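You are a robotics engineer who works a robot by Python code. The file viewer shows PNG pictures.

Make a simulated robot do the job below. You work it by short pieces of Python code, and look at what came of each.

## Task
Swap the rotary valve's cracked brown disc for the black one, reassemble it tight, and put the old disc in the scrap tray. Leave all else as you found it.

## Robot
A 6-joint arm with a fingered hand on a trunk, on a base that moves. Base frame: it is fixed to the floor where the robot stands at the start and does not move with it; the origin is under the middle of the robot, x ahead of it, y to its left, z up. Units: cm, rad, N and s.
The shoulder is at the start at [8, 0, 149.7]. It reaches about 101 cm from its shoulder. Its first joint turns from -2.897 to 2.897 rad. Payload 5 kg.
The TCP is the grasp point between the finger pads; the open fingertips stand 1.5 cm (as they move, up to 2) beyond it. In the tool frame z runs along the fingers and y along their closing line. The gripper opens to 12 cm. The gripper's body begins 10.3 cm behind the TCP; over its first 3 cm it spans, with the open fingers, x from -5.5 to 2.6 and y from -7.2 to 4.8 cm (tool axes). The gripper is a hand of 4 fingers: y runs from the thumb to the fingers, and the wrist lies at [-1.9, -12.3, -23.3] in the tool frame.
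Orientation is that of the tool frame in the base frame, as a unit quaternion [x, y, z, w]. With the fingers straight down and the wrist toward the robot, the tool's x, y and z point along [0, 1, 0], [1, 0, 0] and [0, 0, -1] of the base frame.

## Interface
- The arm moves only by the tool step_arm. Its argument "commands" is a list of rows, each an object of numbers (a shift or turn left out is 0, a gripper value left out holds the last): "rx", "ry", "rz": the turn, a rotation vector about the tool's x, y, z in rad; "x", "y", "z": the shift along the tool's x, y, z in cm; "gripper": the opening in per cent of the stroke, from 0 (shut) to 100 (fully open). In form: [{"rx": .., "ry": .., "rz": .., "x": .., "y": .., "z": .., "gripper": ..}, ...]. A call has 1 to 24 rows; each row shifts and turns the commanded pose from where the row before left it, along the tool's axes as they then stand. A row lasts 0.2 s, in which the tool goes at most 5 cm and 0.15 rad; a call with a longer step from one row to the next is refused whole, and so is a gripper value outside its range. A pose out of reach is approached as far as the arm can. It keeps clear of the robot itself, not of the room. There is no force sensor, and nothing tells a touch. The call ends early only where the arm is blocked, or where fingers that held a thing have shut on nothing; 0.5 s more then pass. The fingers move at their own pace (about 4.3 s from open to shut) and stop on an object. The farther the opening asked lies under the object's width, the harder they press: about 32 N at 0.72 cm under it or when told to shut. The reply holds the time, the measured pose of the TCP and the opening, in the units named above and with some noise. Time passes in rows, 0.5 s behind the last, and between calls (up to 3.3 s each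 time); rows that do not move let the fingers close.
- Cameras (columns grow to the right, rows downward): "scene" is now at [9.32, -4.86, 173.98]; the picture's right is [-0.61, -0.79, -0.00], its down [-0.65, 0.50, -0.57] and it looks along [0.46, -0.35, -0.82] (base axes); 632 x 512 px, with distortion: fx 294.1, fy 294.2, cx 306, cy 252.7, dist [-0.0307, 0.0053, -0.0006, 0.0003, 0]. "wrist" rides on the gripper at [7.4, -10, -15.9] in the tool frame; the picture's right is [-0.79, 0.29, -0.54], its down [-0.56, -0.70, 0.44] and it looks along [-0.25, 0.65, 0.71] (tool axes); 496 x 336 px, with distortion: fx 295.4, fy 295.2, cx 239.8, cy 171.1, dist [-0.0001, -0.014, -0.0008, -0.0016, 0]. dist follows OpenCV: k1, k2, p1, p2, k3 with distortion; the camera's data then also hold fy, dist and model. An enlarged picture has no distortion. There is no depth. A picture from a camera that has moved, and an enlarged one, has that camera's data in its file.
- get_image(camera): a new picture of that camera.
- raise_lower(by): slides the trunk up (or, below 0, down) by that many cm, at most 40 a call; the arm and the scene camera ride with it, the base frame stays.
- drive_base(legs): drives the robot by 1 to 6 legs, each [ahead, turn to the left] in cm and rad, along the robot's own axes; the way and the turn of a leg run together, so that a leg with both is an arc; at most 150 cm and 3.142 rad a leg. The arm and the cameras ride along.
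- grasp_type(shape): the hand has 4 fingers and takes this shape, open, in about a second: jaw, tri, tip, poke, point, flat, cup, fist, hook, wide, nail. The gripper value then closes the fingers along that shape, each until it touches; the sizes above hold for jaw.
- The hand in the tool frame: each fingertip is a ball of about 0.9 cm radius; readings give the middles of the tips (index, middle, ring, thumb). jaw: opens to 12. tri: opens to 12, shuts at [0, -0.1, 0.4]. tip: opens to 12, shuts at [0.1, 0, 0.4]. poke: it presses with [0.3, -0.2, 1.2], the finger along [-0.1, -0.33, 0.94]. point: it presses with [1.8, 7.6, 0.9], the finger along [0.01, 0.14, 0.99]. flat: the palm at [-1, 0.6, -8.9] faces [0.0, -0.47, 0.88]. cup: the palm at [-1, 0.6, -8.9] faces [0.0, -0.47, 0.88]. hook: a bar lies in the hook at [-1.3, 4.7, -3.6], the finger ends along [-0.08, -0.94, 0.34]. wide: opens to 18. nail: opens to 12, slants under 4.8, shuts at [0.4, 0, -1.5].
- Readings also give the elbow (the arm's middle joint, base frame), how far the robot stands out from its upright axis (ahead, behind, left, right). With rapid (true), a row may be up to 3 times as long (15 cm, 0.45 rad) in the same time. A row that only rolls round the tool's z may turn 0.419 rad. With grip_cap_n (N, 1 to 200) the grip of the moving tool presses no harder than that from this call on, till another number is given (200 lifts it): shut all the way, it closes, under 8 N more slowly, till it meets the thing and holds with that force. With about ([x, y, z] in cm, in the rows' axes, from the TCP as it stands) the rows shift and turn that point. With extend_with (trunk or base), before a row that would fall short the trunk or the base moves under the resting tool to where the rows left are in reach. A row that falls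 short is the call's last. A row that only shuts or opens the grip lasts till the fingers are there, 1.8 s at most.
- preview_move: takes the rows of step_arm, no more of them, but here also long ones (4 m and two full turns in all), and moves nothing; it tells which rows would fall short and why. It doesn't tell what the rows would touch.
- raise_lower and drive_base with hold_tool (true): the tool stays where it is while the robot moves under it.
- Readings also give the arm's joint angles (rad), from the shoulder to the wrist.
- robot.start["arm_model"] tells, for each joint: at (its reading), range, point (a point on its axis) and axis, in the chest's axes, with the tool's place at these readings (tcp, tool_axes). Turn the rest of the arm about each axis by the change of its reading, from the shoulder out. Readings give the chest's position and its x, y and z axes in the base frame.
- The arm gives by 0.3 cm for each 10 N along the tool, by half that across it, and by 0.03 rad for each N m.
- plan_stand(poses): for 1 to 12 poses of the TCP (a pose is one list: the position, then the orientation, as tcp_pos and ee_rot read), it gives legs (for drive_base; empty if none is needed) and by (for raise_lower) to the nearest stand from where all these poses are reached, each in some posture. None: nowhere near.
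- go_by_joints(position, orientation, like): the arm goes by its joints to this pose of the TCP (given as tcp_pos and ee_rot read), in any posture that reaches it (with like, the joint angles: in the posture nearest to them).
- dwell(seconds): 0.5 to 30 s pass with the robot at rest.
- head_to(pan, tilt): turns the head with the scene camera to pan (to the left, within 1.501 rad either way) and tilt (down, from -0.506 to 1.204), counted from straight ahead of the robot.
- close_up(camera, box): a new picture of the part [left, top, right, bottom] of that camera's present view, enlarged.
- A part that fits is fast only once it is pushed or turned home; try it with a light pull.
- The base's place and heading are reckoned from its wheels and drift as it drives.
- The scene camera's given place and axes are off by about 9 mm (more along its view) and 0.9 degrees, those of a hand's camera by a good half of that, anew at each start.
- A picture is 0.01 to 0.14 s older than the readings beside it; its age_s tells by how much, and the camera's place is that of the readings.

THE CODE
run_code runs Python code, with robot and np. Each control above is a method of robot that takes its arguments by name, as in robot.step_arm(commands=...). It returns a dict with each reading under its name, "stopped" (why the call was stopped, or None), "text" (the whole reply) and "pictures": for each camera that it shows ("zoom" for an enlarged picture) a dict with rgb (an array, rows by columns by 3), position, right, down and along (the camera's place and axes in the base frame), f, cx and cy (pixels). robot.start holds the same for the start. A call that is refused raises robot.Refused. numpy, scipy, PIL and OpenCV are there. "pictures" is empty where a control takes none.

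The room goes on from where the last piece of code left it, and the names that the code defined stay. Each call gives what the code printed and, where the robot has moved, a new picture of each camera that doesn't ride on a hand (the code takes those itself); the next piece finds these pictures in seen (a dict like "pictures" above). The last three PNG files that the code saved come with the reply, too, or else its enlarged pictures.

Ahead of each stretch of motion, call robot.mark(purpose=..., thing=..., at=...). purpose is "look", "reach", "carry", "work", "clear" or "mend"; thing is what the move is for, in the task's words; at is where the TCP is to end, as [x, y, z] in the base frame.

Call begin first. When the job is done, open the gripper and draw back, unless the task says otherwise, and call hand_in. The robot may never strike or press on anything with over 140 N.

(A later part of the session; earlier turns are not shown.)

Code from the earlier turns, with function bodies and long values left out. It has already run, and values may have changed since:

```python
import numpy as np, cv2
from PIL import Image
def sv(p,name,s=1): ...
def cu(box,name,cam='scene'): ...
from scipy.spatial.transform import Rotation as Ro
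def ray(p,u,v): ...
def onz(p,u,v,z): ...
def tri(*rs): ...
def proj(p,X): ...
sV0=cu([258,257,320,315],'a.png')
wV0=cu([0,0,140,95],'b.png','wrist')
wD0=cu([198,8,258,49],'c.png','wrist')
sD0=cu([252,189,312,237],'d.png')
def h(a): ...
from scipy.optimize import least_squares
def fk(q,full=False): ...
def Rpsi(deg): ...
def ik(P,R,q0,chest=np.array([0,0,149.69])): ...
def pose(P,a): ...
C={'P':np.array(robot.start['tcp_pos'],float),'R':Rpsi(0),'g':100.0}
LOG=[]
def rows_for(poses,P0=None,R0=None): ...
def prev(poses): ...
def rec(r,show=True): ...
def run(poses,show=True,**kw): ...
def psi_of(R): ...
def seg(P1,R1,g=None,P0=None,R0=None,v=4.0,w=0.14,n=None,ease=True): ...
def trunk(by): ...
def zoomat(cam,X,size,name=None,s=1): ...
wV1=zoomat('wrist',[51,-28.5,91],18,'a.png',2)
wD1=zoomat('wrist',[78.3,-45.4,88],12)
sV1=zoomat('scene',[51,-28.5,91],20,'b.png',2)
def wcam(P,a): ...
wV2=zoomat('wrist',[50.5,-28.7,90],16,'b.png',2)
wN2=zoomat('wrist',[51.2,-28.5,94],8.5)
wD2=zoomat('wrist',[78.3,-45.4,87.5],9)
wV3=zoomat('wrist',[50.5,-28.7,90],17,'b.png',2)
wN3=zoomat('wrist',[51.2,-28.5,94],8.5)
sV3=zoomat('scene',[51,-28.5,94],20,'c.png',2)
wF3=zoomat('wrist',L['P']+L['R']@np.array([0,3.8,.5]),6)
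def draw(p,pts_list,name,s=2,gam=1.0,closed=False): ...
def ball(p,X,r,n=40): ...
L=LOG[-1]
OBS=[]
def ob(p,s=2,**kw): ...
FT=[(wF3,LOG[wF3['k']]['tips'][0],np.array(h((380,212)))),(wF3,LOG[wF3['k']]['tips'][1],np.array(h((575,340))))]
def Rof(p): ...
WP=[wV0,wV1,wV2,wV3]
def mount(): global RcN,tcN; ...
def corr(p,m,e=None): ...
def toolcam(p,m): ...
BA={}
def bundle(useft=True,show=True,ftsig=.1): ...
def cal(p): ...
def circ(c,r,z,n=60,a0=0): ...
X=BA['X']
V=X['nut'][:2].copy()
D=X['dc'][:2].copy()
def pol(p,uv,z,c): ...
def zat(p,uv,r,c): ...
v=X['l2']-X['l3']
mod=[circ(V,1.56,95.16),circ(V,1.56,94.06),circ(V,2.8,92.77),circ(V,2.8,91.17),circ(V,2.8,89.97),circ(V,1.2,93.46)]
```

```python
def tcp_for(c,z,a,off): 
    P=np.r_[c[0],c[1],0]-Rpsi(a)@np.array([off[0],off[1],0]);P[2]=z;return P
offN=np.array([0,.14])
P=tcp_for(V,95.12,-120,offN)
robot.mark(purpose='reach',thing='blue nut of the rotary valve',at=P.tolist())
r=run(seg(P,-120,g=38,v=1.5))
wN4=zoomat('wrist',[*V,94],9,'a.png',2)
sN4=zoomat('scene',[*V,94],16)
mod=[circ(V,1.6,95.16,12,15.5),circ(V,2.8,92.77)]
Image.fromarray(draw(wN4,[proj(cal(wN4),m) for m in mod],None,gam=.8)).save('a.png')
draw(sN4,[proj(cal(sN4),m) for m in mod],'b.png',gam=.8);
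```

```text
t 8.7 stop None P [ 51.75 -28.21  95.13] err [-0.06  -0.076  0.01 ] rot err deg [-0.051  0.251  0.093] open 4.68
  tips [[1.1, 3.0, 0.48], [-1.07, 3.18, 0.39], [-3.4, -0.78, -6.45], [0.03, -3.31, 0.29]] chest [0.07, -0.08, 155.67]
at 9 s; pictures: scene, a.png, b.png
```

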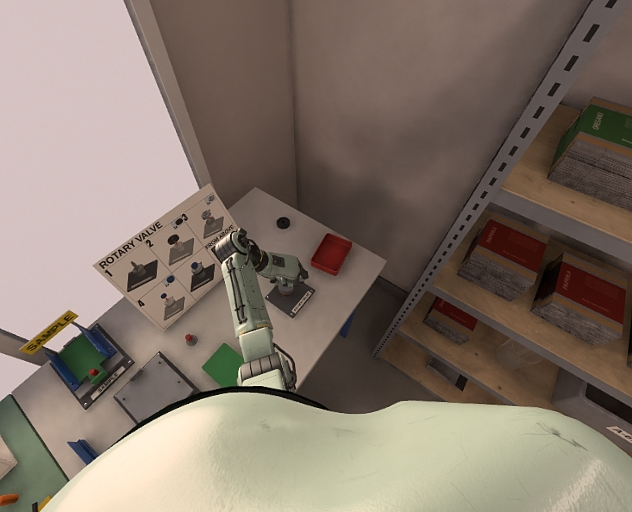

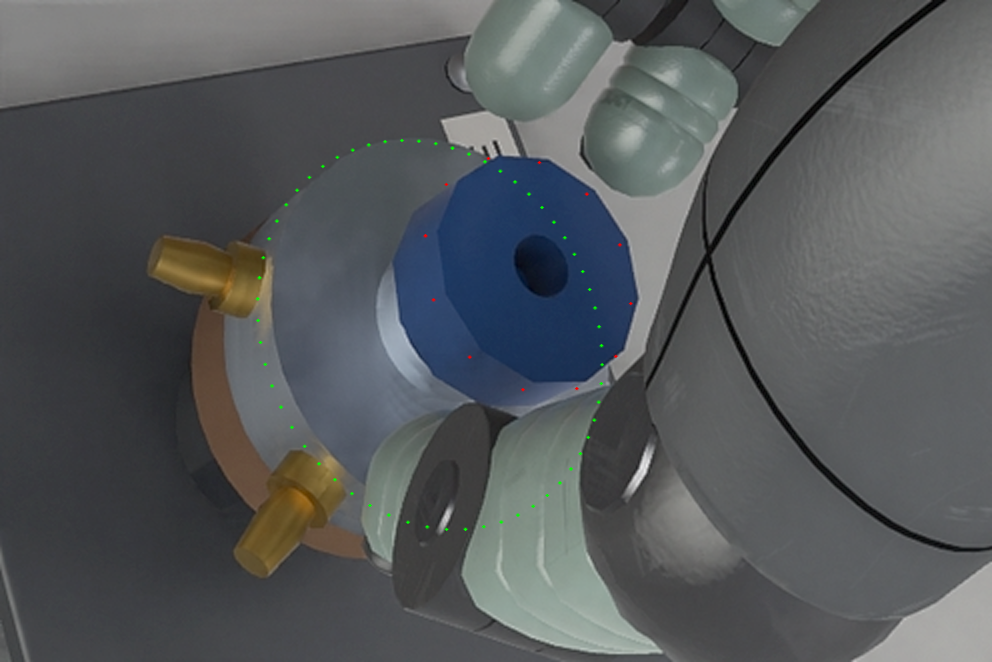

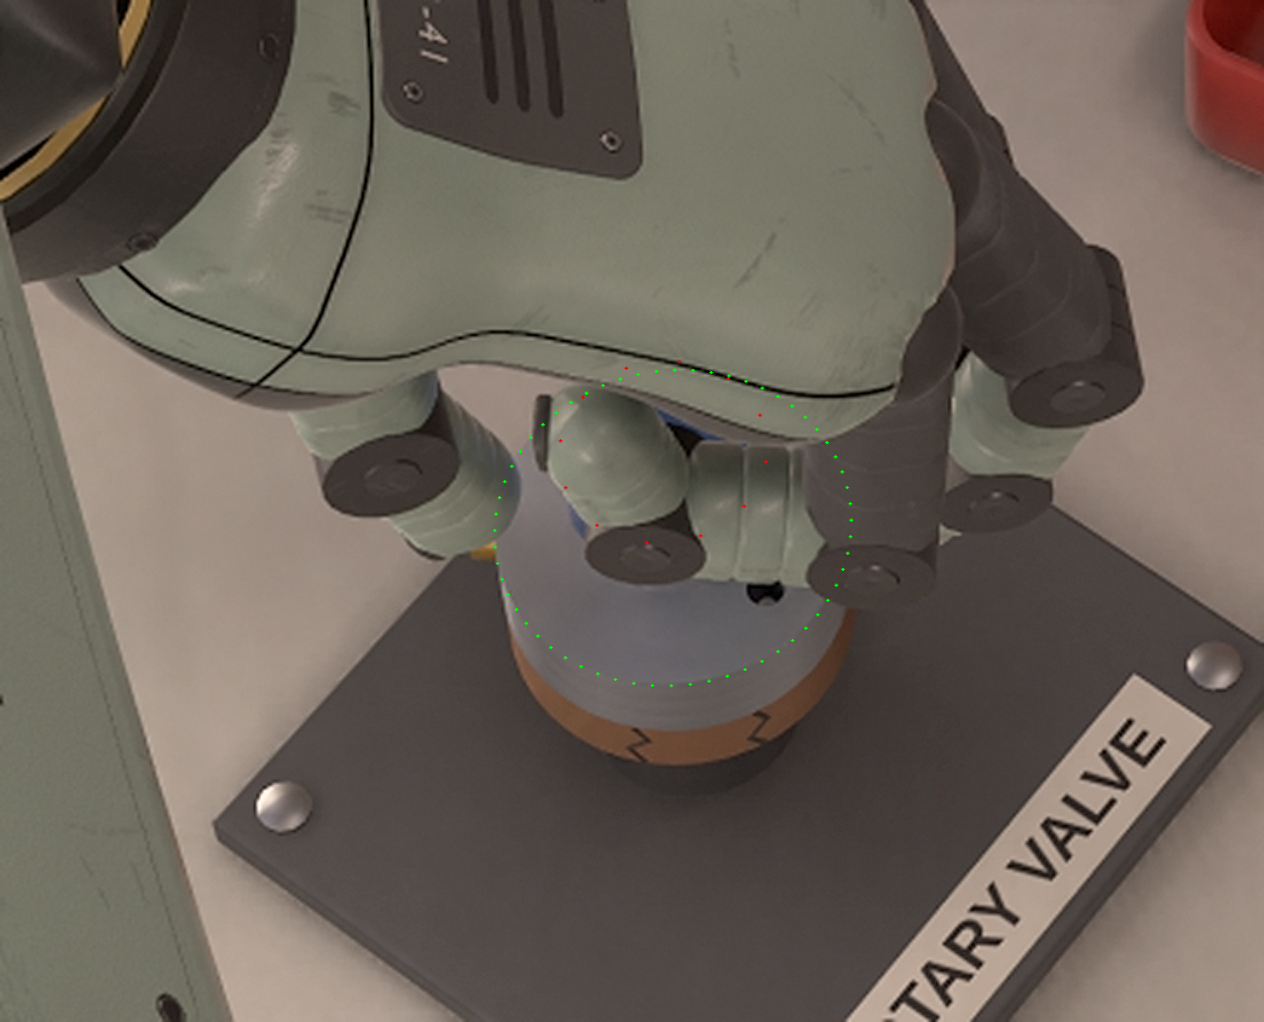

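```python
def grip(g,n=1,**kw): return run([(C['P'],C['R'],g)]*n,**kw)
def tipcentre(tips):
    t=np.array(tips)[[0,1,3]];A=2*(t[1:,:2]-t[0,:2]);b=(t[1:,:2]**2).sum(1)-(t[0,:2]**2).sum();c=np.linalg.solve(A,b);return c,np.linalg.norm(t[0,:2]-c)
r=grip(0,2);print(tipcentre(r['fingertips']));print(r['text'])
HB=[130,155,340,297]
def hand(name=None,box=HB,gam=.8):
    z=robot.close_up(camera='wrist',box=box)['pictures']['zoom'];z['k']=len(LOG)-1;z['cam']='wrist'
    if name: draw(z,[],name,gam=gam)
    return z
H5=hand('a.png')
```

```text
t 11.0 stop None P [ 51.86 -28.1   95.04] err [ 0.05   0.034 -0.08 ] rot err deg [-0.081  0.14  -0.269] open 2.11
  tips [[1.2, 1.82, 0.56], [-1.21, 1.79, 0.39], [-3.31, -0.81, -7.42], [0.01, -2.34, 0.29]] chest [0.08, -0.07, 155.67]
(array([ 0.019, -0.092]), np.float64(2.247755785147491))
time: 11.0
tcp_pos: [51.86, -28.1, 95.04]
ee_rot: [0.965, -0.261, -0.001, 0.001]
opening: 2.11
shape: tri
fingertips: [[1.2, 1.82, 0.56], [-1.21, 1.79, 0.39], [-3.31, -0.81, -7.42], [0.01, -2.34, 0.29]]
joint angles: [0.328, 0.33, 0.0, 1.354, -0.651, -1.782, 1.658]
elbow: [24.05, -5.31, 118.44]
joints allow a turn about the tool's z of: [0.698, -4.538]
trunk travel left (down, up): [-83.6, 0.4]
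robot x, y, heading: [-0.02, 0.1, -0.004]
stands out: [66.0, 29.6, 33.8, 33.8]
chest position: [0.08, -0.07, 155.67]
chest axes: [[1.0, 0.0, -0.0001], [0.0, 1.0, 0.0], [0.0001, 0.0, 1.0]]
head pan, tilt: [-0.653, 0.96]
at 11 s; pictures: scene, a.png
```

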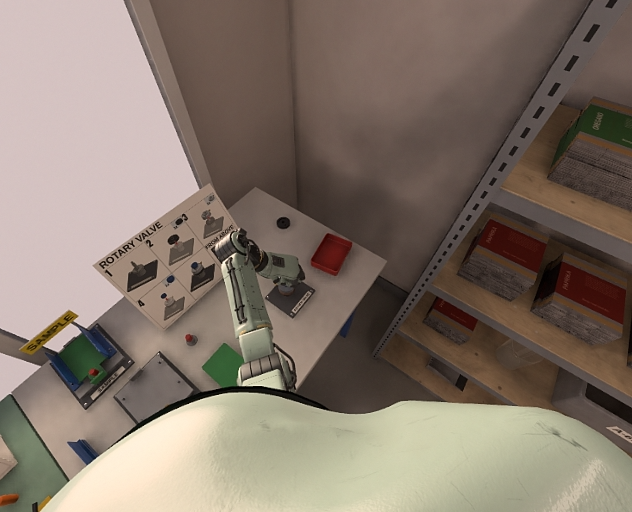

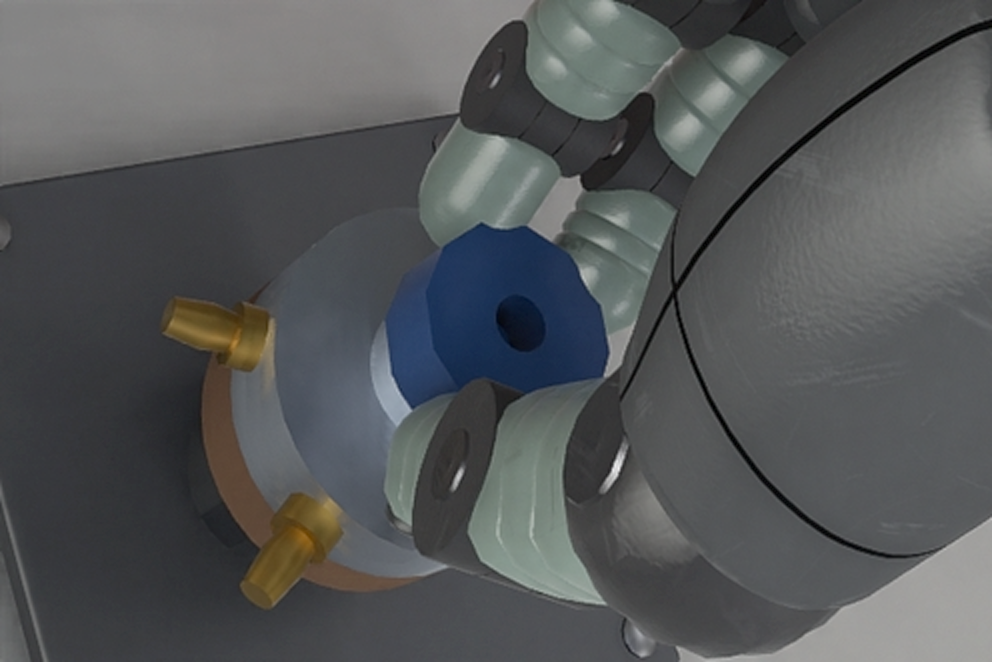

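```python
def tcam(p): return toolcam(p,BA['m']['wrist'])
def toolpose(p):
    R=Rof(p)@RcN.T;return p['position']-R@tcN,R
for p,uv in ((wN4,(541,266)),(H5,(521,323))):
    print(toolpose(p)[0],LOG[p['k']]['P'],onz(cal(p),*h(uv),95.16),[onz(tcam(p),*h(uv),z) for z in (-.2,-.1,0)])
ob(wN4,nut=(541,266),l4=(441,120),l3=(505,109)) if False else None
ob(wN4,nut=(541,266),l4=(441,120));ob(H5,nut=(521,323))
WP+= [wN4,H5];print(mount(),tcN)
bundle()
```

```text
[ 51.626 -28.285  95.068] [ 51.75 -28.21  95.13] [ 51.571 -28.321  95.16 ] [array([ 0.019, -0.013, -0.2  ]), array([-0.026,  0.054, -0.1  ]), array([-0.07,  0.12,  0.  ])]
[ 51.628 -28.219  95.061] [ 51.86 -28.1   95.04] [ 51.561 -28.317  95.16 ] [array([ 0.036,  0.051, -0.2  ]), array([-0.008,  0.117, -0.1  ]), array([-0.052,  0.184,  0.   ])]
[[-0.044  0.062  0.034]
 [ 0.107  0.052  0.038]
 [ 0.074 -0.027  0.065]
 [ 0.005 -0.035 -0.081]
 [-0.052 -0.002  0.086]
 [-0.09  -0.049 -0.143]] [  7.325  -9.95  -15.869]
cost 31.291748597219733 dof 118 max 1.5860117020177429
wrist [0.149 0.555 0.017] [ 0.29  -0.072  0.222] sd [0.076 0.078 0.149] [0.109 0.105 0.124]
scene [-0.073 -0.701  1.17 ] [-0.695 -0.222  0.483] sd [0.235 0.218 0.304] [0.129 0.135 0.143]
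('scene', 0) [0.006 0.004 0.002] [ 0.002 -0.001  0.001]
('scene', 2) [-0.003 -0.006 -0.001] [-0.001  0.002 -0.002]
('wrist', 0) [0.026 0.    0.007] [ 0.039  0.015 -0.062]
('wrist', 2) [-0.024  0.003 -0.005] [-0.012  0.009  0.038]
('wrist', 3) [-0.018 -0.018 -0.001] [-0.048  0.    -0.01 ]
('wrist', 4) [-0.056  0.001  0.054] [-0.021  0.061  0.033]
('wrist', 5) [ 0.031  0.011 -0.027] [ 0.013 -0.031 -0.   ]
('wrist', 6) [ 0.036  0.006 -0.029] [ 0.009 -0.035  0.003]
cpin [ 49.877 -28.77   92.782] [0.061 0.061 0.12 ]
dc [ 78.426 -45.278  87.148] [0.122 0.085 0.147]
dp [ 76.555 -45.015  87.15 ] [0.116 0.081 0.147]
l1 [ 45.082 -25.242  86.82 ] [0.071 0.068 0.119]
l2 [ 43.549 -25.682  86.821] [0.072 0.068 0.119]
l3 [ 46.048 -34.677  86.82 ] [0.054 0.049 0.119]
l4 [ 47.565 -34.247  86.821] [0.054 0.049 0.119]
nut [ 51.693 -28.271  95.179] [0.06  0.061 0.112]
rivBL [ 54.16  -21.806  86.868] [0.081 0.081 0.124]
rivBR [ 57.117 -32.534  86.868] [0.064 0.06  0.124]
rivFL [ 43.909 -24.627  86.866] [0.075 0.072 0.123]
rivFR [ 46.872 -35.351  86.867] [0.055 0.05  0.123]
at 11 s; pictures: none, as the robot has not moved
```

```python
V=BA['X']['nut'][:2].copy()
def turn(c,a0,a1,z0,z1,off,g=None,w=0.19,P0=None):
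    n=int(np.ceil(abs(np.radians(a1-a0))/w));wts=np.r_[.5,np.ones(n-1),.5] if n>2 else np.ones(n);s=np.cumsum(wts)/wts.sum()
    d=(C['P'] if P0 is None else P0)-tcp_for(c,z0,a0,off)
    return [(tcp_for(c,z0+(z1-z0)*k,a0+(a1-a0)*k,off)+d*max(0,1-4*k),Rpsi(a0+(a1-a0)*k),g) for k in s]
offN=np.array([0,.05])
ps=turn(V,-120,105,95.12,95.24,offN)
robot.mark(purpose='work',thing='blue nut of the rotary valve (unscrew)',at=ps[-1][0].tolist())
try: r=run(ps)
except robot.Refused as e:
    print('refused',e)
    r=run(turn(V,-120,105,95.12,95.24,offN,w=.148))
print(tipcentre(r['fingertips']),r['joint angles'])
H6=hand('a.png');sN6=zoomat('scene',[*V,94],16,'b.png',2);wV6=zoomat('wrist',[50.5,-28.7,89],15,'c.png',2)
```

```text
t 15.8 stop None P [ 51.78 -28.27  95.16] err [ 0.075  0.05  -0.08 ] rot err deg [ 0.371 -0.182 -0.182] open 1.92
  tips [[1.09, 1.84, 0.49], [-1.21, 1.79, 0.39], [-3.29, -0.5, -7.78], [0.02, -2.0, 0.23]] chest [0.01, -0.04, 155.75]
(array([-0.022,  0.081]), np.float64(2.0812925416421093)) [0.684, 0.728, 0.0, 0.679, 0.393, -1.93, -2.473]
at 16 s; pictures: scene, a.png, b.png, c.png
```

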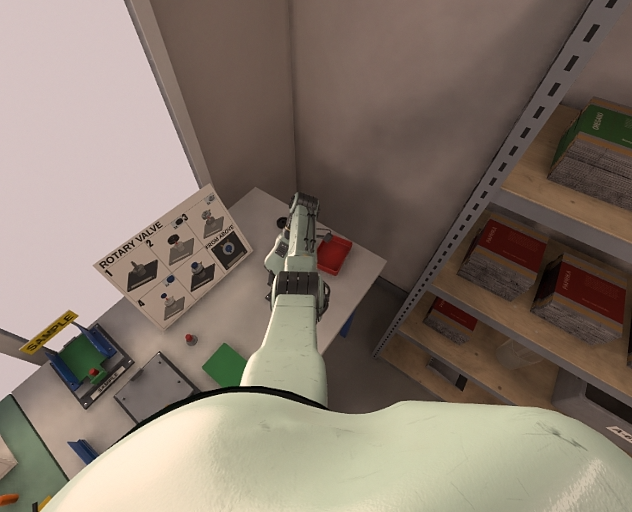

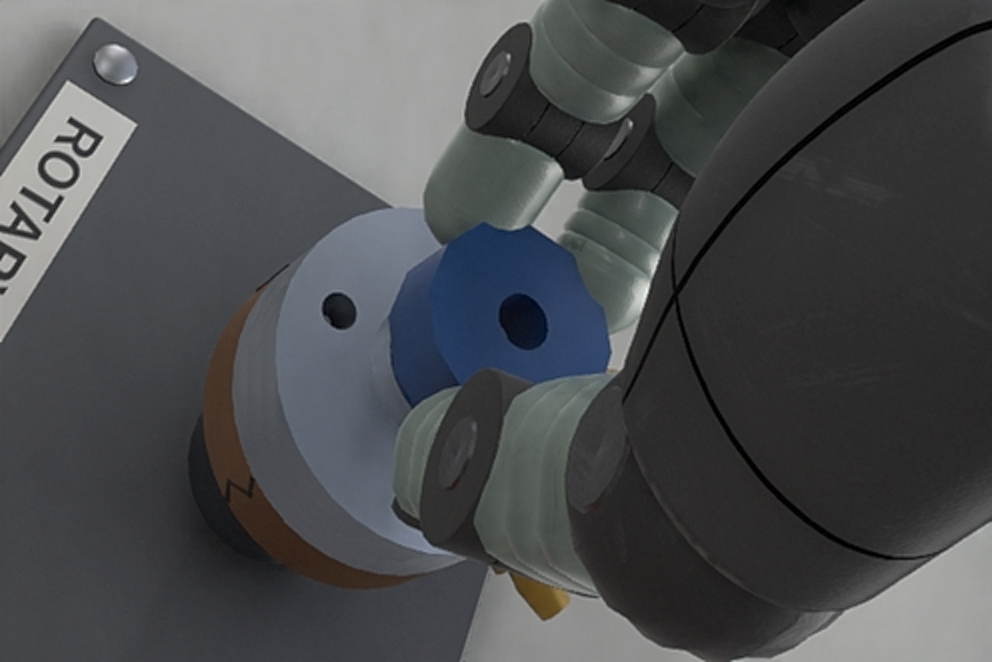

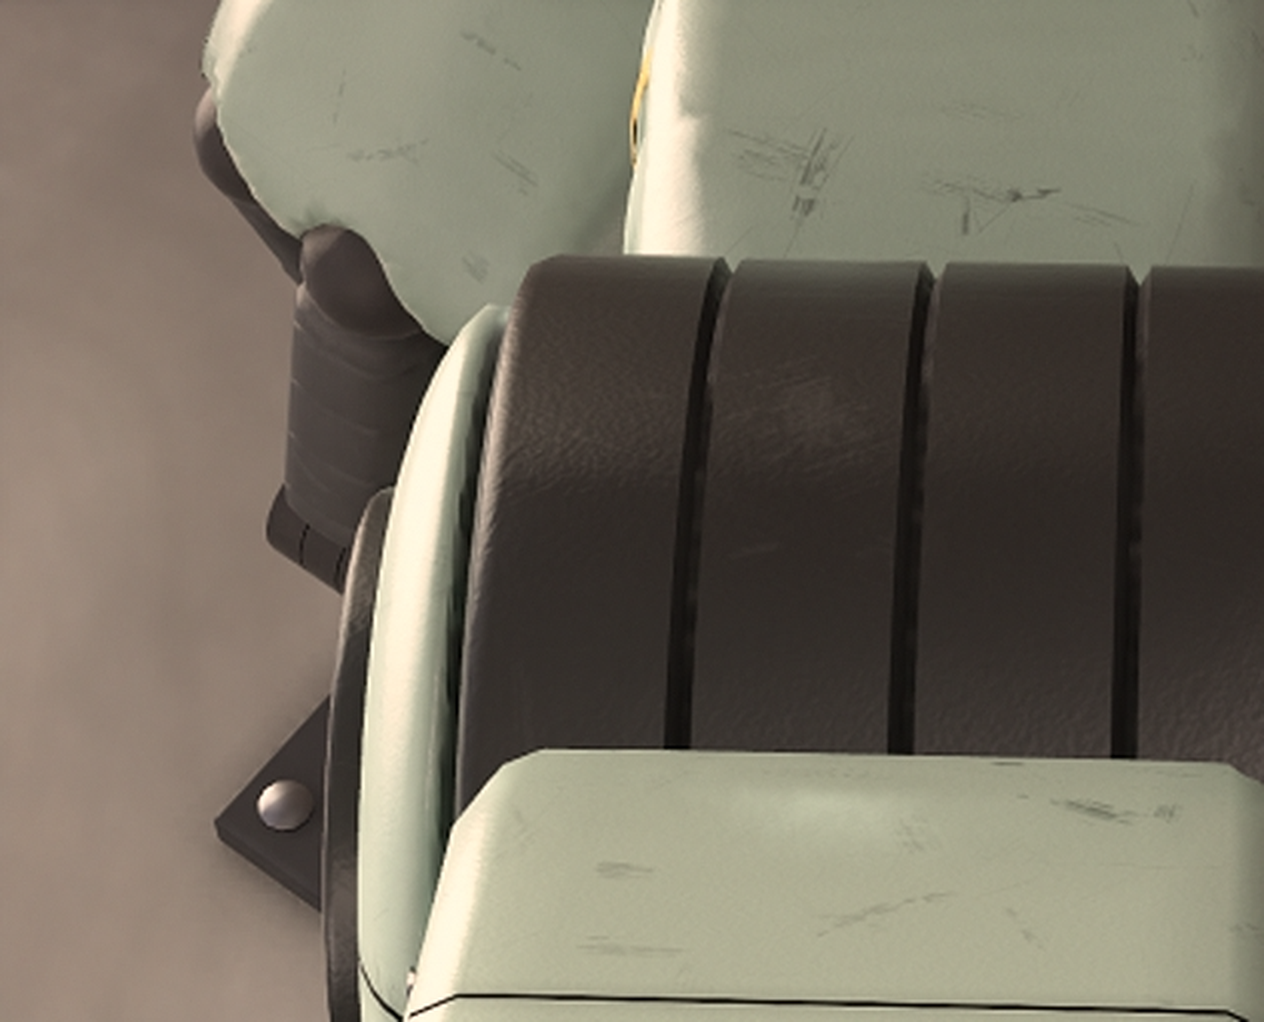

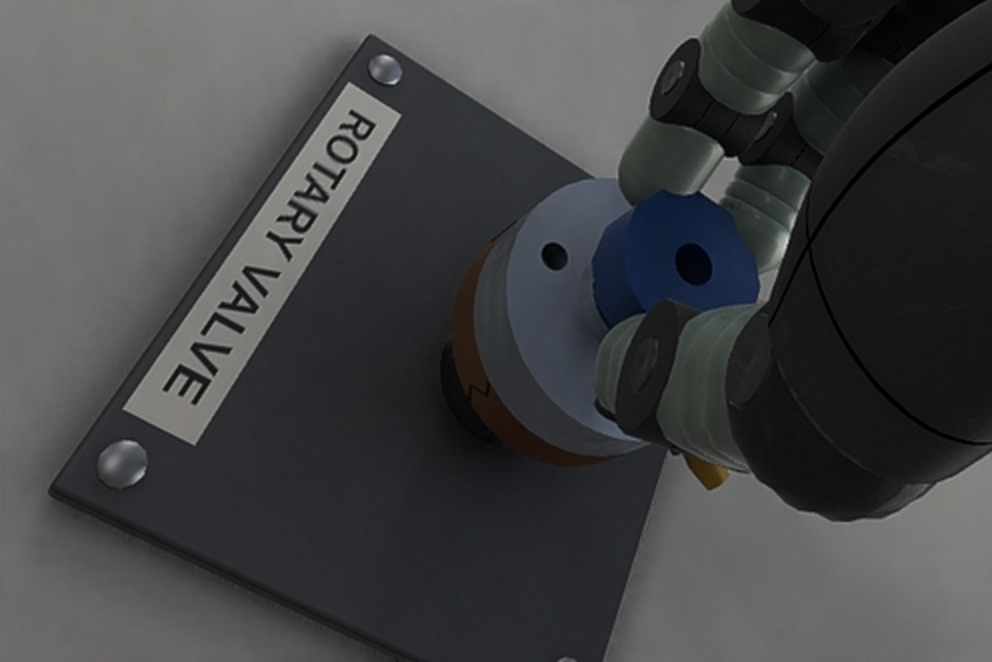

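```python
ob(H6,rivFL=(115,64),l1=(137,123),l2=(68,81),cpin=(339,311))
ob(wV6,rivFL=(385,69),rivFR=(122,463),l1=(401,114),l2=(350,82),l3=(122,408),l4=(194,445),cpin=(554.5,256))
WP+=[H6];mount();bundle();V=BA['X']['nut'][:2].copy()
def onaxis(p,uv,c=None):
    c=V if c is None else c
    return tri(ray(cal(p),*h(uv)),(np.r_[c,0],np.array([0,0,1.])))
print(onaxis(H6,(523.5,321)),onaxis(H5,(521,323)))
```

```text
cost 41.992105608106186 dof 140 max 1.7780655962944163
wrist [ 0.144  0.582 -0.216] [ 0.265 -0.045  0.222] sd [0.067 0.063 0.099] [0.096 0.089 0.089]
scene [-0.134 -0.671  0.694] [-0.672 -0.225  0.502] sd [0.21  0.211 0.21 ] [0.12  0.122 0.109]
('scene', 0) [ 0.004  0.006 -0.   ] [ 0.003 -0.001  0.001]
('scene', 2) [-0.002 -0.007  0.001] [-0.002  0.001 -0.002]
('wrist', 0) [0.027 0.003 0.012] [ 0.048  0.005 -0.062]
('wrist', 2) [-0.025  0.006  0.003] [ 0.005 -0.018  0.035]
('wrist', 3) [ 0.03  -0.028 -0.002] [-0.044 -0.033  0.003]
('wrist', 4) [-0.089  0.016  0.063] [0.    0.1   0.016]
('wrist', 5) [ 0.024  0.026 -0.029] [ 0.023 -0.021 -0.013]
('wrist', 6) [ 0.029  0.023 -0.029] [ 0.019 -0.031 -0.005]
('wrist', 7) [-0.001 -0.044 -0.019] [-0.061 -0.018  0.018]
cpin [ 49.891 -28.661  92.793] [0.034 0.032 0.109]
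dc [ 78.571 -45.253  87.15 ] [0.099 0.065 0.136]
dp [ 76.69  -44.987  87.152] [0.094 0.062 0.135]
l1 [ 45.065 -25.113  86.821] [0.039 0.037 0.113]
l2 [ 43.54  -25.549  86.819] [0.04  0.037 0.113]
l3 [ 46.036 -34.587  86.821] [0.033 0.03  0.112]
l4 [ 47.564 -34.159  86.82 ] [0.032 0.03  0.112]
nut [ 51.713 -28.16   95.205] [0.033 0.032 0.107]
rivBL [ 54.192 -21.664  86.867] [0.05  0.047 0.116]
rivBR [ 57.162 -32.441  86.867] [0.042 0.039 0.115]
rivFL [ 43.879 -24.503  86.866] [0.043 0.041 0.115]
rivFR [ 46.861 -35.27   86.866] [0.035 0.033 0.115]
(array([ 51.715, -28.16 ,  95.272]), [np.float64(0.002493863543087204), np.float64(0.0024938635430783907)]) (array([ 51.713, -28.16 ,  95.214]), [np.float64(0.0003847001137273661), np.float64(0.0003847001137291615)])
at 16 s; pictures: none, as the robot has not moved
```

```python
X=BA['X'];PIN=X['cpin'][:2].copy()
print('shaft top',onaxis(wN2,(460,263)),'pin top',onaxis(wN2,(513,421),PIN))
print('boss top',zat(wV1,(500,127),1.3,V),zat(wV1,(500,143),1.3,V))
def crop(p,uv,r,s=6,pts=[],gam=.6):
    im=draw(p,pts,None,s=s,gam=gam);u,v=int(uv[0]/2*s),int(uv[1]/2*s);R=int(r/2*s);im=np.pad(im,((R,R),(R,R),(0,0)));return im[v:v+2*R,u:u+2*R]
Image.fromarray(np.hstack([crop(wN2,(470,250),80,pts=[proj(cal(wN2),circ(V,.3,94.4,20))]),crop(wV1,(510,100),80,pts=[proj(cal(wV1),circ(V,1.3,93.6,30))])])).save('a.png')
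prev([([*V,95.3],115),([*V,95.3],120),([*V,95.3],135),([*V,95.3],0),([*V,95.3],-135),([*V,95.3],-150),([*V,96],-150),([*V,95.3],-160),([*V,96],0),([*V,96.3],120)])
```

```text
shaft top (array([ 51.703, -28.166,  94.471]), [np.float64(0.011573816869532927), np.float64(0.011573816869537179)]) pin top (array([ 49.893, -28.66 ,  92.251]), [np.float64(0.002739007128335543), np.float64(0.00273900712831543)])
boss top 93.432 92.939
every row is in reach
fingertips at the last pose, as now bent (base frame): [[49.8, -27.1, 95.9], [51.9, -26.0, 96.0], [54.8, -27.0, 104.2], [52.8, -30.0, 96.1]]
at 16 s; pictures: scene, a.png
```

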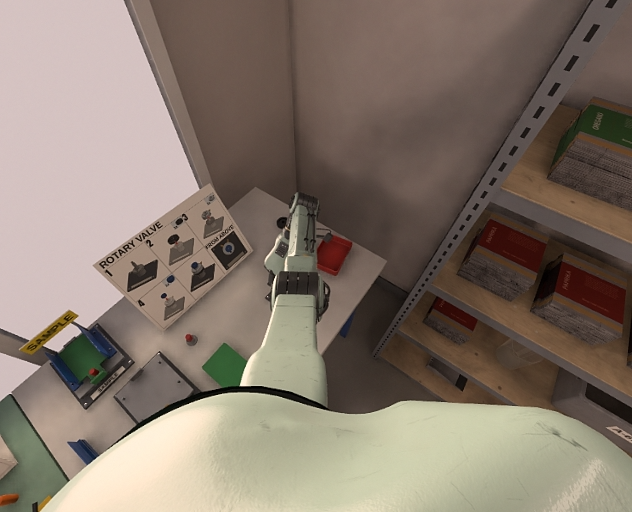

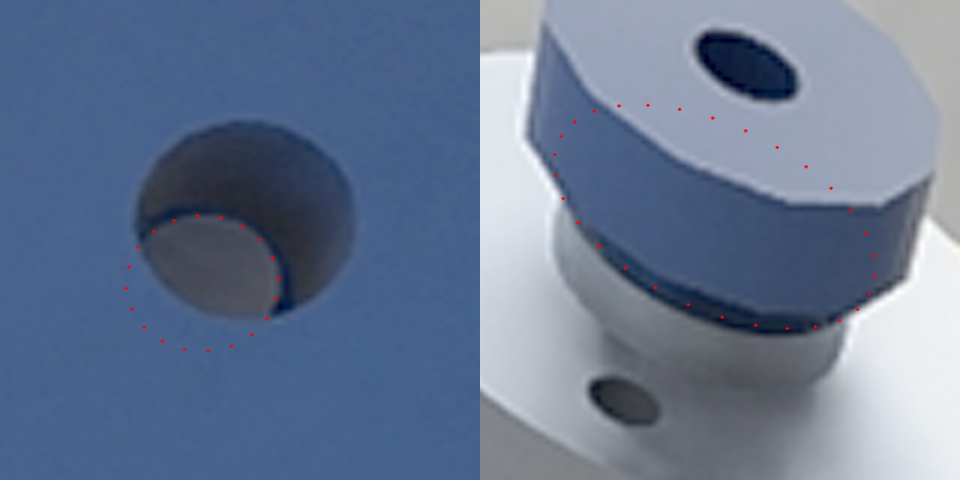

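```python
def regrip(a1,z1,gopen=40,**kw):
    a0=psi_of(C['R']);z0=C['P'][2]
    ps=[(C['P'],C['R'],gopen)]+turn(V,a0,a1,z0,z1,offN,w=.28)
    ps+=[(ps[-1][0],ps[-1][1],0)]
    return run(ps,**kw)
offN=np.array([0,.07])
robot.mark(purpose='work',thing='blue nut of the rotary valve (unscrew)',at=[*V,95.3])
r=regrip(-135,95.1);print(tipcentre(r['fingertips']))
H7=hand('a.png')
r=run(turn(V,-135,120,95.1,95.25,offN,w=.21));print(tipcentre(r['fingertips']),r['joint angles'])
H8=hand('b.png');TOT=225+255
```

```text
t 22.7 stop None P [ 51.69 -28.27  95.03] err [-0.072 -0.16  -0.07 ] rot err deg [ 0.     0.    -0.028] open 2.04
  tips [[1.22, 1.81, 0.56], [-1.21, 1.79, 0.39], [-3.3, -0.82, -7.14], [-0.03, -2.29, 0.3]] chest [0.11, -0.13, 155.62]
(array([ 0.02 , -0.065]), np.float64(2.2257682571613127))
t 27.8 stop None P [ 51.81 -28.07  95.24] err [ 0.062  0.15  -0.01 ] rot err deg [ 0.273  0.31  -0.204] open 1.96
  tips [[0.99, 1.79, 0.46], [-1.21, 1.79, 0.39], [-3.35, -0.53, -7.74], [0.24, -2.25, 0.27]] chest [0.13, -0.13, 155.61]
(array([-0.11 , -0.095]), np.float64(2.1828341426975784)) [0.634, 0.799, 0.0, 0.541, 0.265, -1.939, -2.705]
at 28 s; pictures: scene, a.png, b.png
```

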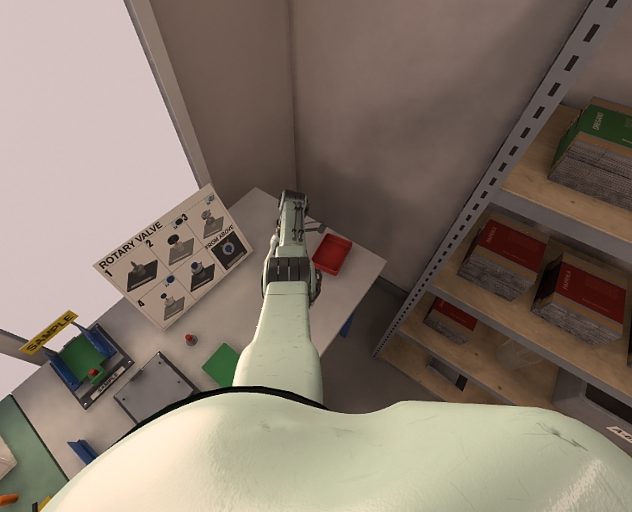

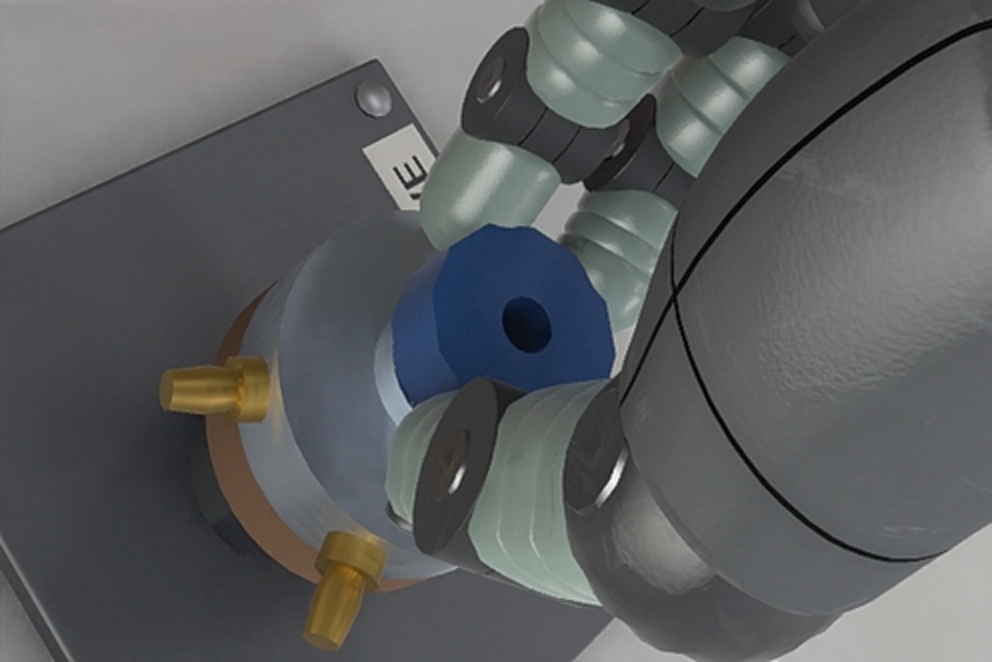

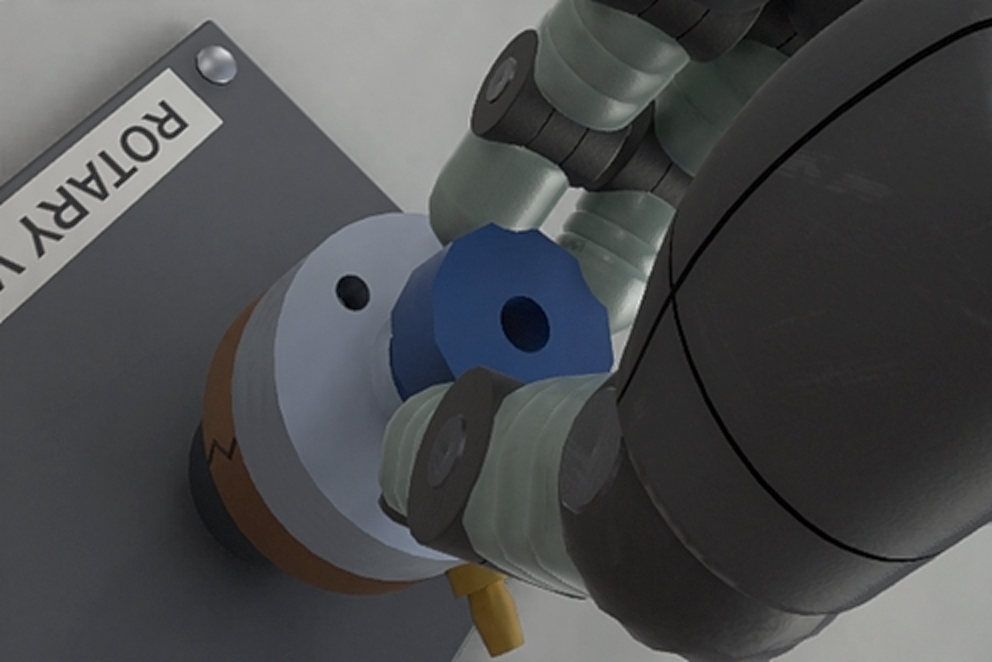

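```python
ob(H7,rivFR=(373,98),l3=(412,124),l4=(362,149))
ob(H8,rivFL=(216,64),l1=(223,123),l2=(168,68),cpin=(352.5,292.5))
WP+=[H7,H8];mount();bundle(show=False);X=BA['X'];V=X['nut'][:2].copy();print(X['nut'],X['cpin'],BA['m']['wrist'])
print(onaxis(H5,(521,323)),onaxis(H6,(523.5,321)),onaxis(H7,(527,324.5)),onaxis(H8,(525,324)),sep='\n')
for p in (H5,H6,H7,H8): print(toolpose(p)[0]+BA['e'][('wrist',p['k'])][:3]-LOG[p['k']]['Pc'])
```

```text
[ 51.705 -28.148  95.23 ] [ 49.88  -28.65   92.823] [ 0.151  0.594 -0.252  0.005 -0.001  0.004]
(array([ 51.705, -28.148,  95.236]), [np.float64(0.00018537186011015976), np.float64(0.00018537186011197157)])
(array([ 51.708, -28.149,  95.299]), [np.float64(0.003197582347055969), np.float64(0.003197582347076268)])
(array([ 51.704, -28.139,  95.354]), [np.float64(0.009448720499698486), np.float64(0.009448720499700285)])
(array([ 51.703, -28.148,  95.374]), [np.float64(0.0027120608845537355), np.float64(0.002712060884546266)])
[-0.139 -0.022 -0.1  ]
[-0.014  0.065 -0.055]
[ 0.016 -0.067  0.068]
[-0.085  0.038 -0.066]
at 28 s; pictures: none, as the robot has not moved
```

```python
def blob(p,uv,r=45,thr=None):
    u,v=h(uv);g=p['rgb'].astype(float).sum(2);g=cv2.GaussianBlur(g,(0,0),.7)
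    R=int(r/2);x0,y0=int(u)-R,int(v)-R;w=g[y0:y0+2*R+1,x0:x0+2*R+1]
    bg=np.median(np.r_[w[0],w[-1],w[:,0],w[:,-1]]);lo=np.percentile(w,8)
    m=(w<(bg*.6+lo*.4 if thr is None else thr)).astype(np.uint8)
    n,lab,st,cen=cv2.connectedComponentsWithStats(m);i=1+np.argmax(st[1:,4]/(1+np.linalg.norm(cen[1:]-R,axis=1)/5))
    c=cen[i]+[x0,y0];return (c+.25)*2
print(blob(H8,(525,324)),blob(H7,(527,324)),blob(H6,(523,321)))
def stroke(z0,pull=.3,a0=-150,a1=120):
    ps=turn(V,a0,a1,z0,z0+.1,offN,w=.21);n=len(ps)
    ps=[(p+[0,0,pull*np.clip((i+1-(n-6))/6,0,1)],R,g) for i,(p,R,g) in enumerate(ps)]
    return run(ps)
robot.mark(purpose='work',thing='blue nut of the rotary valve (unscrew)',at=[*V,95.6])
r=regrip(-150,95.2);print(tipcentre(r['fingertips']))
H9=hand('a.png')
r=stroke(95.2);print(tipcentre(r['fingertips']))
H10=hand('b.png');TOT+=270
for p in (H9,H10): b=blob(p,(525,324));print(b,onaxis(p,b)[0])
```

```text
[524.622 323.833] [526.372 325.351] [522.597 320.918]
t 35.4 stop None P [ 51.64 -28.11  95.4 ] err [-0.126  0.003  0.2  ] rot err deg [-0.084  0.313 -0.158] open 1.97
  tips [[1.17, 1.79, 0.48], [-1.19, 1.76, 0.45], [-3.29, -0.82, -7.13], [-0.02, -2.19, 0.32]] chest [0.11, -0.12, 155.62]
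(array([ 0.013, -0.032]), np.float64(2.1582960475653183))
t 40.5 stop None P [ 51.87 -27.95  95.49] err [ 0.13   0.259 -0.11 ] rot err deg [ 0.2   -0.302  0.128] open 1.77
  tips [[1.19, 1.62, 0.52], [-1.19, 1.76, 0.45], [-3.27, -0.54, -7.77], [-0.02, -2.2, 0.28]] chest [0.08, 0.0, 155.56]
(array([-0.104, -0.072]), np.float64(2.129772210943616))
[511.059 323.827] [ 51.703 -28.187  95.303]
[511.52  327.632] [ 51.722 -28.149  95.534]
at 41 s; pictures: scene, a.png, b.png
```

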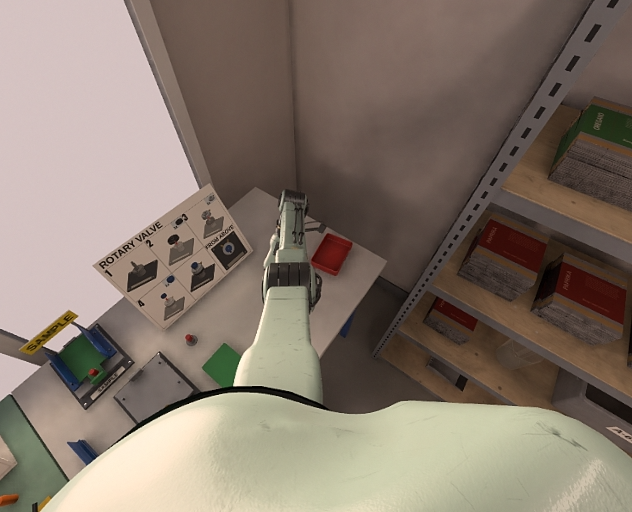

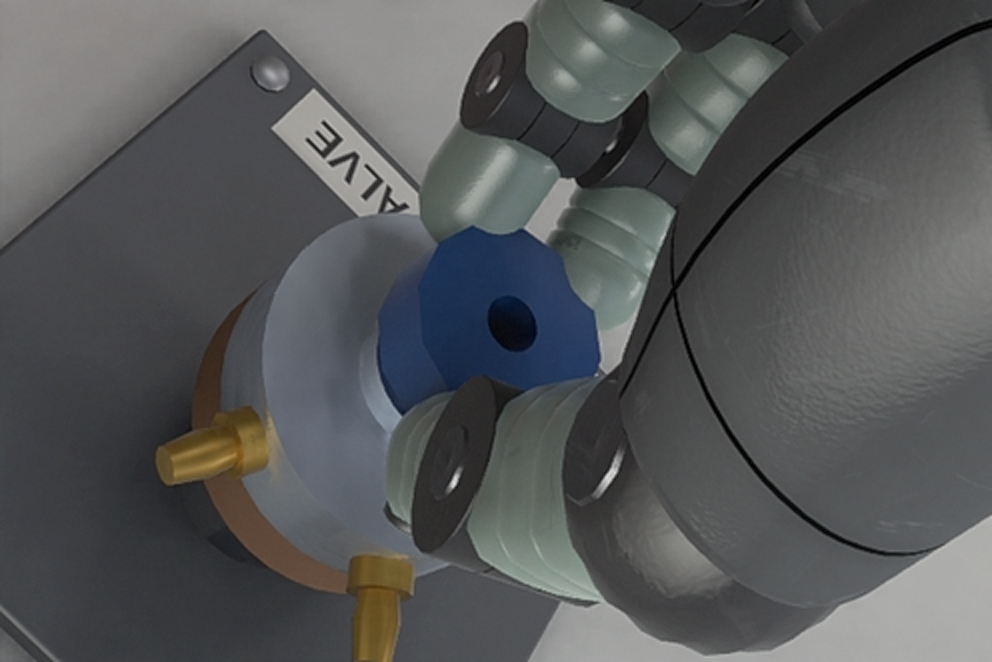

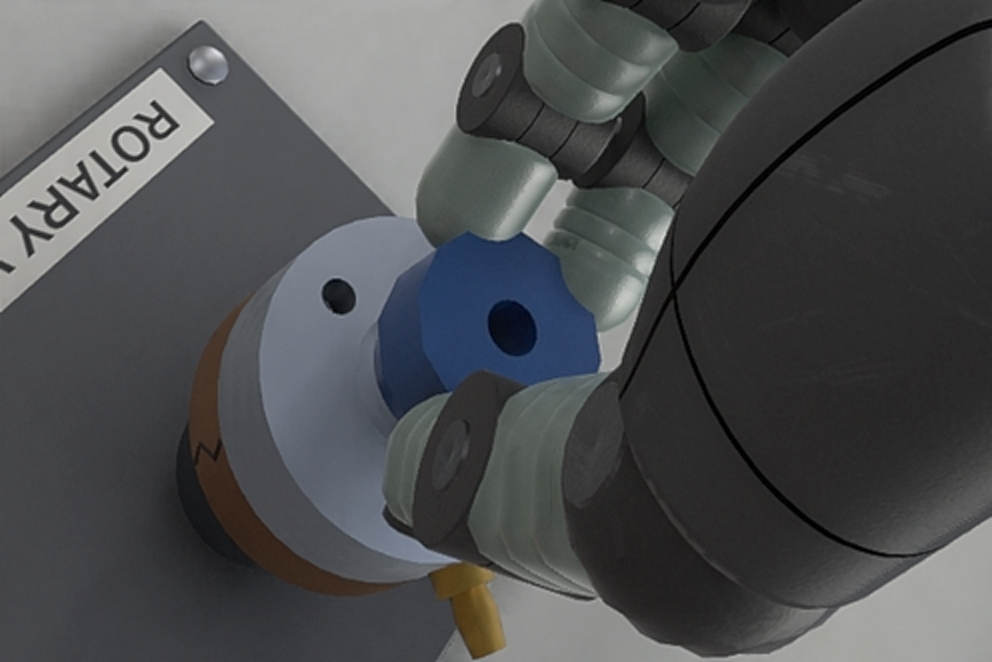

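```python
def corner(p,uv,w=4):
    g=cv2.cvtColor(p['rgb'],cv2.COLOR_RGB2GRAY).astype(np.float32)
    c=cv2.cornerSubPix(g,np.array([[h(uv)]],np.float32),(w,w),(-1,-1),(3,40,.001))[0,0];return (c+.25)*2
print(corner(H10,(215,123)),corner(H10,(161,68)),blob(H10,(339,296),30),corner(H8,(223,123)),corner(H8,(168,68)),blob(H8,(352,292),30))
ob(H9,rivFR=(270,72),l3=(313,88),l4=(271,127))
ob(H10,rivFL=(208,64),l1=(215,123),l2=(161,68),cpin=(339,296.5))
WP+=[H9,H10];mount();bundle(show=False);X=BA['X'];V=X['nut'][:2].copy();print(X['nut'],X['cpin'],BA['m']['wrist'])
for p in (H5,H6,H7,H8,H9,H10): b=blob(p,(520,324));print(onaxis(p,b)[0],toolpose(p)[0]+BA['e'][('wrist',p['k'])][:3]-LOG[p['k']]['Pc'])
Image.fromarray(np.hstack([crop(p,(400,380),80) for p in (H5,H7,H9)])).save('a.png')
Image.fromarray(np.hstack([crop(p,(400,380),80) for p in (H6,H8,H10)])).save('b.png')
```

```text
[214.003 121.794] [159.632  67.154] [338.615 296.115] [222.922 121.557] [167.971  67.202] [352.5   292.574]
[ 51.716 -28.156  95.258] [ 49.891 -28.658  92.853] [ 0.154  0.587 -0.277  0.005 -0.     0.004]
[ 51.715 -28.154  95.242] [-0.165 -0.036 -0.105]
[ 51.716 -28.156  95.308] [ 0.014  0.085 -0.055]
[ 51.714 -28.144  95.358] [-0.01  -0.071  0.063]
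[ 51.71  -28.156  95.393] [-0.066  0.065 -0.071]
[ 51.717 -28.141  95.35 ] [-0.038  0.039  0.188]
[ 51.715 -28.156  95.512] [ 0.009  0.094 -0.064]
at 41 s; pictures: a.png, b.png
```

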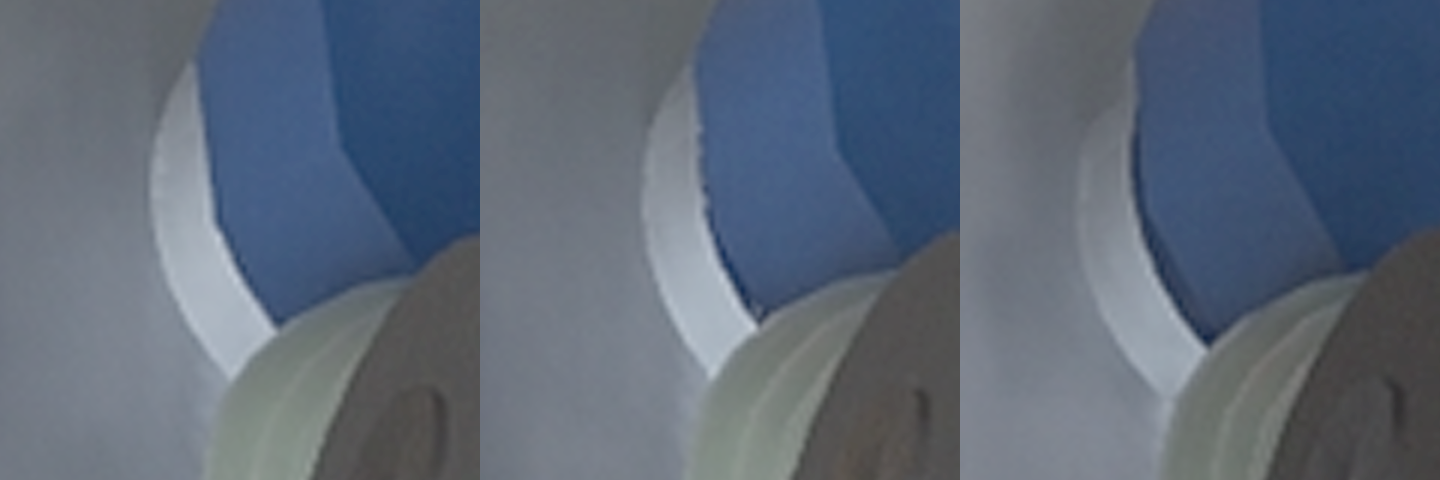

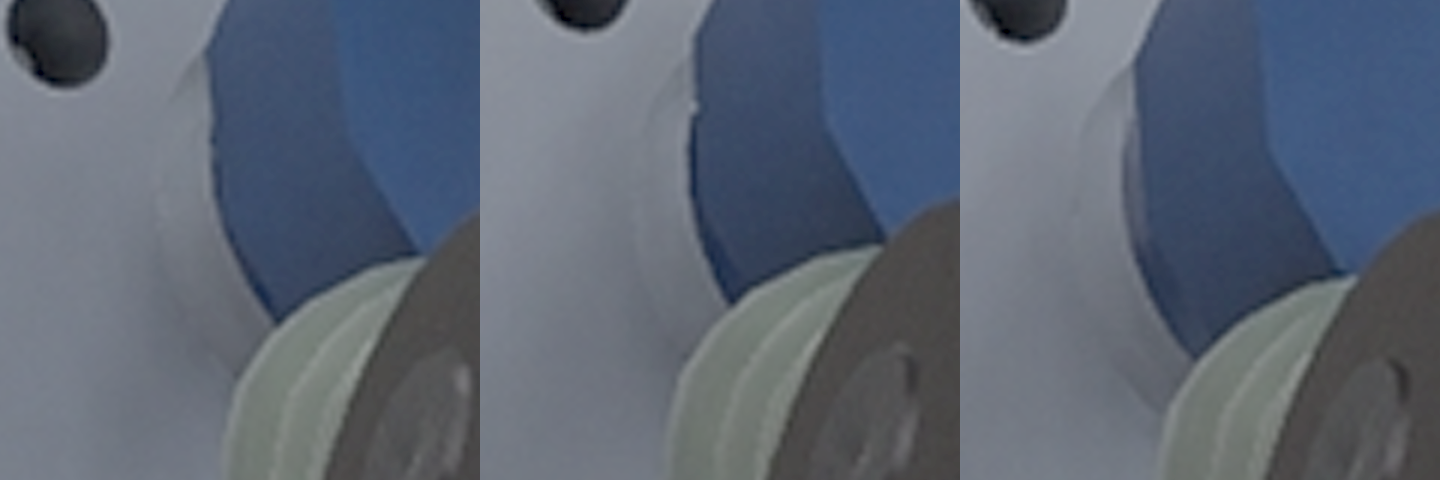

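```python
r=run(seg(C['P']+[0,0,.4],C['R'],n=2));print(tipcentre(r['fingertips']))
H11=hand('a.png');b=blob(H11,(510,328));print(b,onaxis(H11,b),blob(H11,(335,298),36))
```

```text
t 41.1 stop None P [ 51.74 -28.02  95.58] err [-0.     0.189 -0.42 ] rot err deg [ 0.251 -0.051  0.128] open 1.78
  tips [[1.19, 1.62, 0.52], [-0.93, 1.79, 0.3], [-3.27, -0.54, -7.77], [-0.02, -2.2, 0.28]] chest [0.25, -0.13, 155.65]
(array([-0.015, -0.1  ]), np.float64(2.099977498327886))
[509.453 327.856] (array([ 51.765, -28.159,  95.582]), [np.float64(0.04824088018726159), np.float64(0.04824088018727181)]) [336.921 297.136]
at 41 s; pictures: scene, a.png
```

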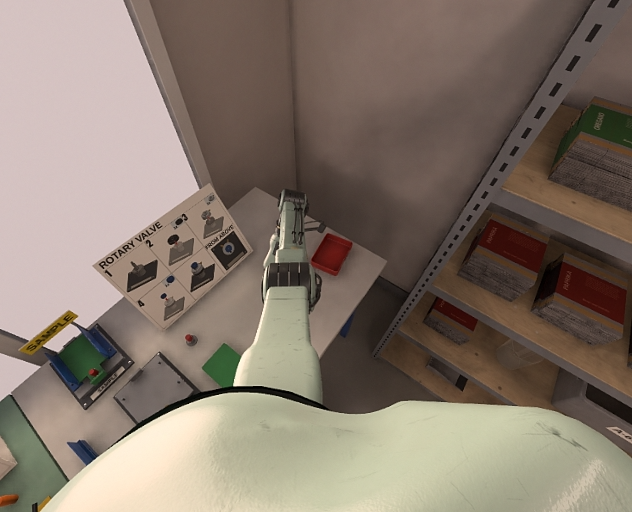

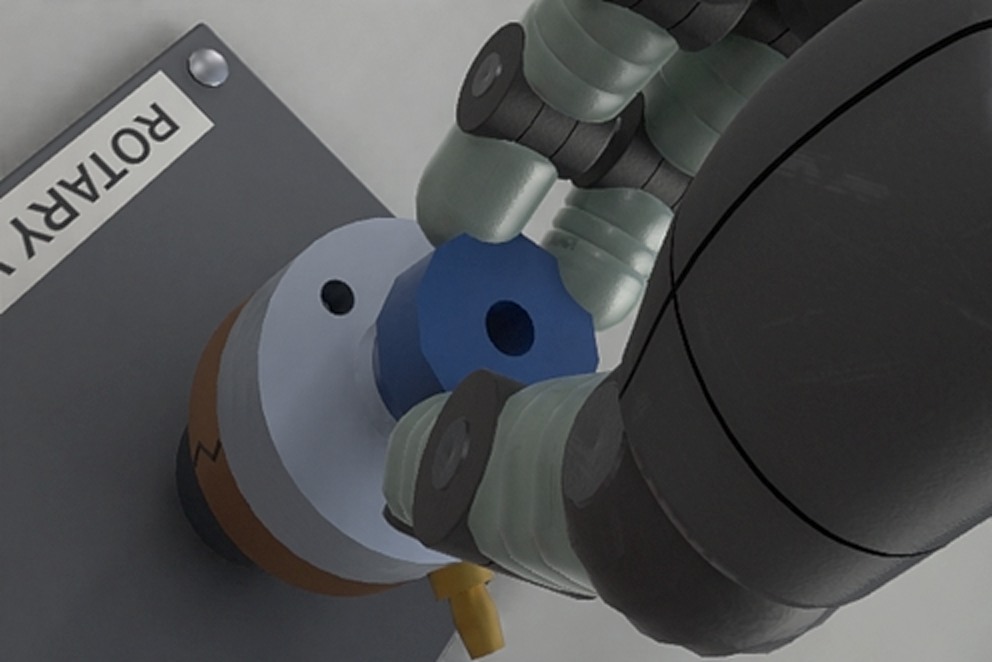

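```python
def refine(p,obs,sig=.6):
    def f(e):
        q=corr(p,BA['m'][p['cam']],e)
        return np.r_[np.concatenate([(proj(q,BA['X'][n])[0]-h(uv))/sig for n,uv in obs.items()]),e/np.r_[[.05]*3,[.0015]*3]]
    s=least_squares(f,np.zeros(6),x_scale='jac');BA['e'][(p['cam'],p['k'])]=s.x;return 2*s.cost
def autofix(p,names=('l1','l2','cpin'),add=False):
    o={}
    for n in names:
        uv=(proj(cal(p),BA['X'][n])[0]+.25)*2
        o[n]=blob(p,uv,36) if n=='cpin' else corner(p,corner(p,uv,8),4)
    c=refine(p,o)
    if add: ob(p,**o)
    return round(c,1),{k:np.round(v,1).tolist() for k,v in o.items()}
def cycle(z0):
    global TOT
    r=regrip(-150,z0,show=False);Ha=hand('a.png');print('grip z',r['tcp_pos'][2],'open',r['opening'])
    r=stroke(z0,pull=.55);TOT+=270
    Hb=hand('b.png');print(autofix(Hb));b=blob(Hb,(515,326),50);print(TOT,b,onaxis(Hb,b))
    return Ha,Hb
robot.mark(purpose='work',thing='blue nut of the rotary valve (unscrew)',at=[*V,95.8])
H12,H13=cycle(95.17)
```

```text
grip z 95.2 open 1.89
t 53.4 stop None P [ 51.81 -27.96  95.27] err [ 0.059  0.257 -0.55 ] rot err deg [0.553 0.148 0.128] open 1.71
  tips [[1.12, 1.83, 0.51], [-1.02, 1.79, 0.44], [-3.27, -0.46, -7.82], [-0.11, -2.33, 0.35]] chest [0.32, -0.19, 155.63]
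(np.float64(9.1), {'l1': [216.1999969482422, 123.69999694824219], 'l2': [161.8000030517578, 69.0999984741211], 'cpin': [343.1, 295.3]})
1020 [521.676 322.997] (array([ 51.733, -28.157,  95.602]), [np.float64(0.01673864324172161), np.float64(0.016738643241735313)])
at 53 s; pictures: scene, a.png, b.png
```

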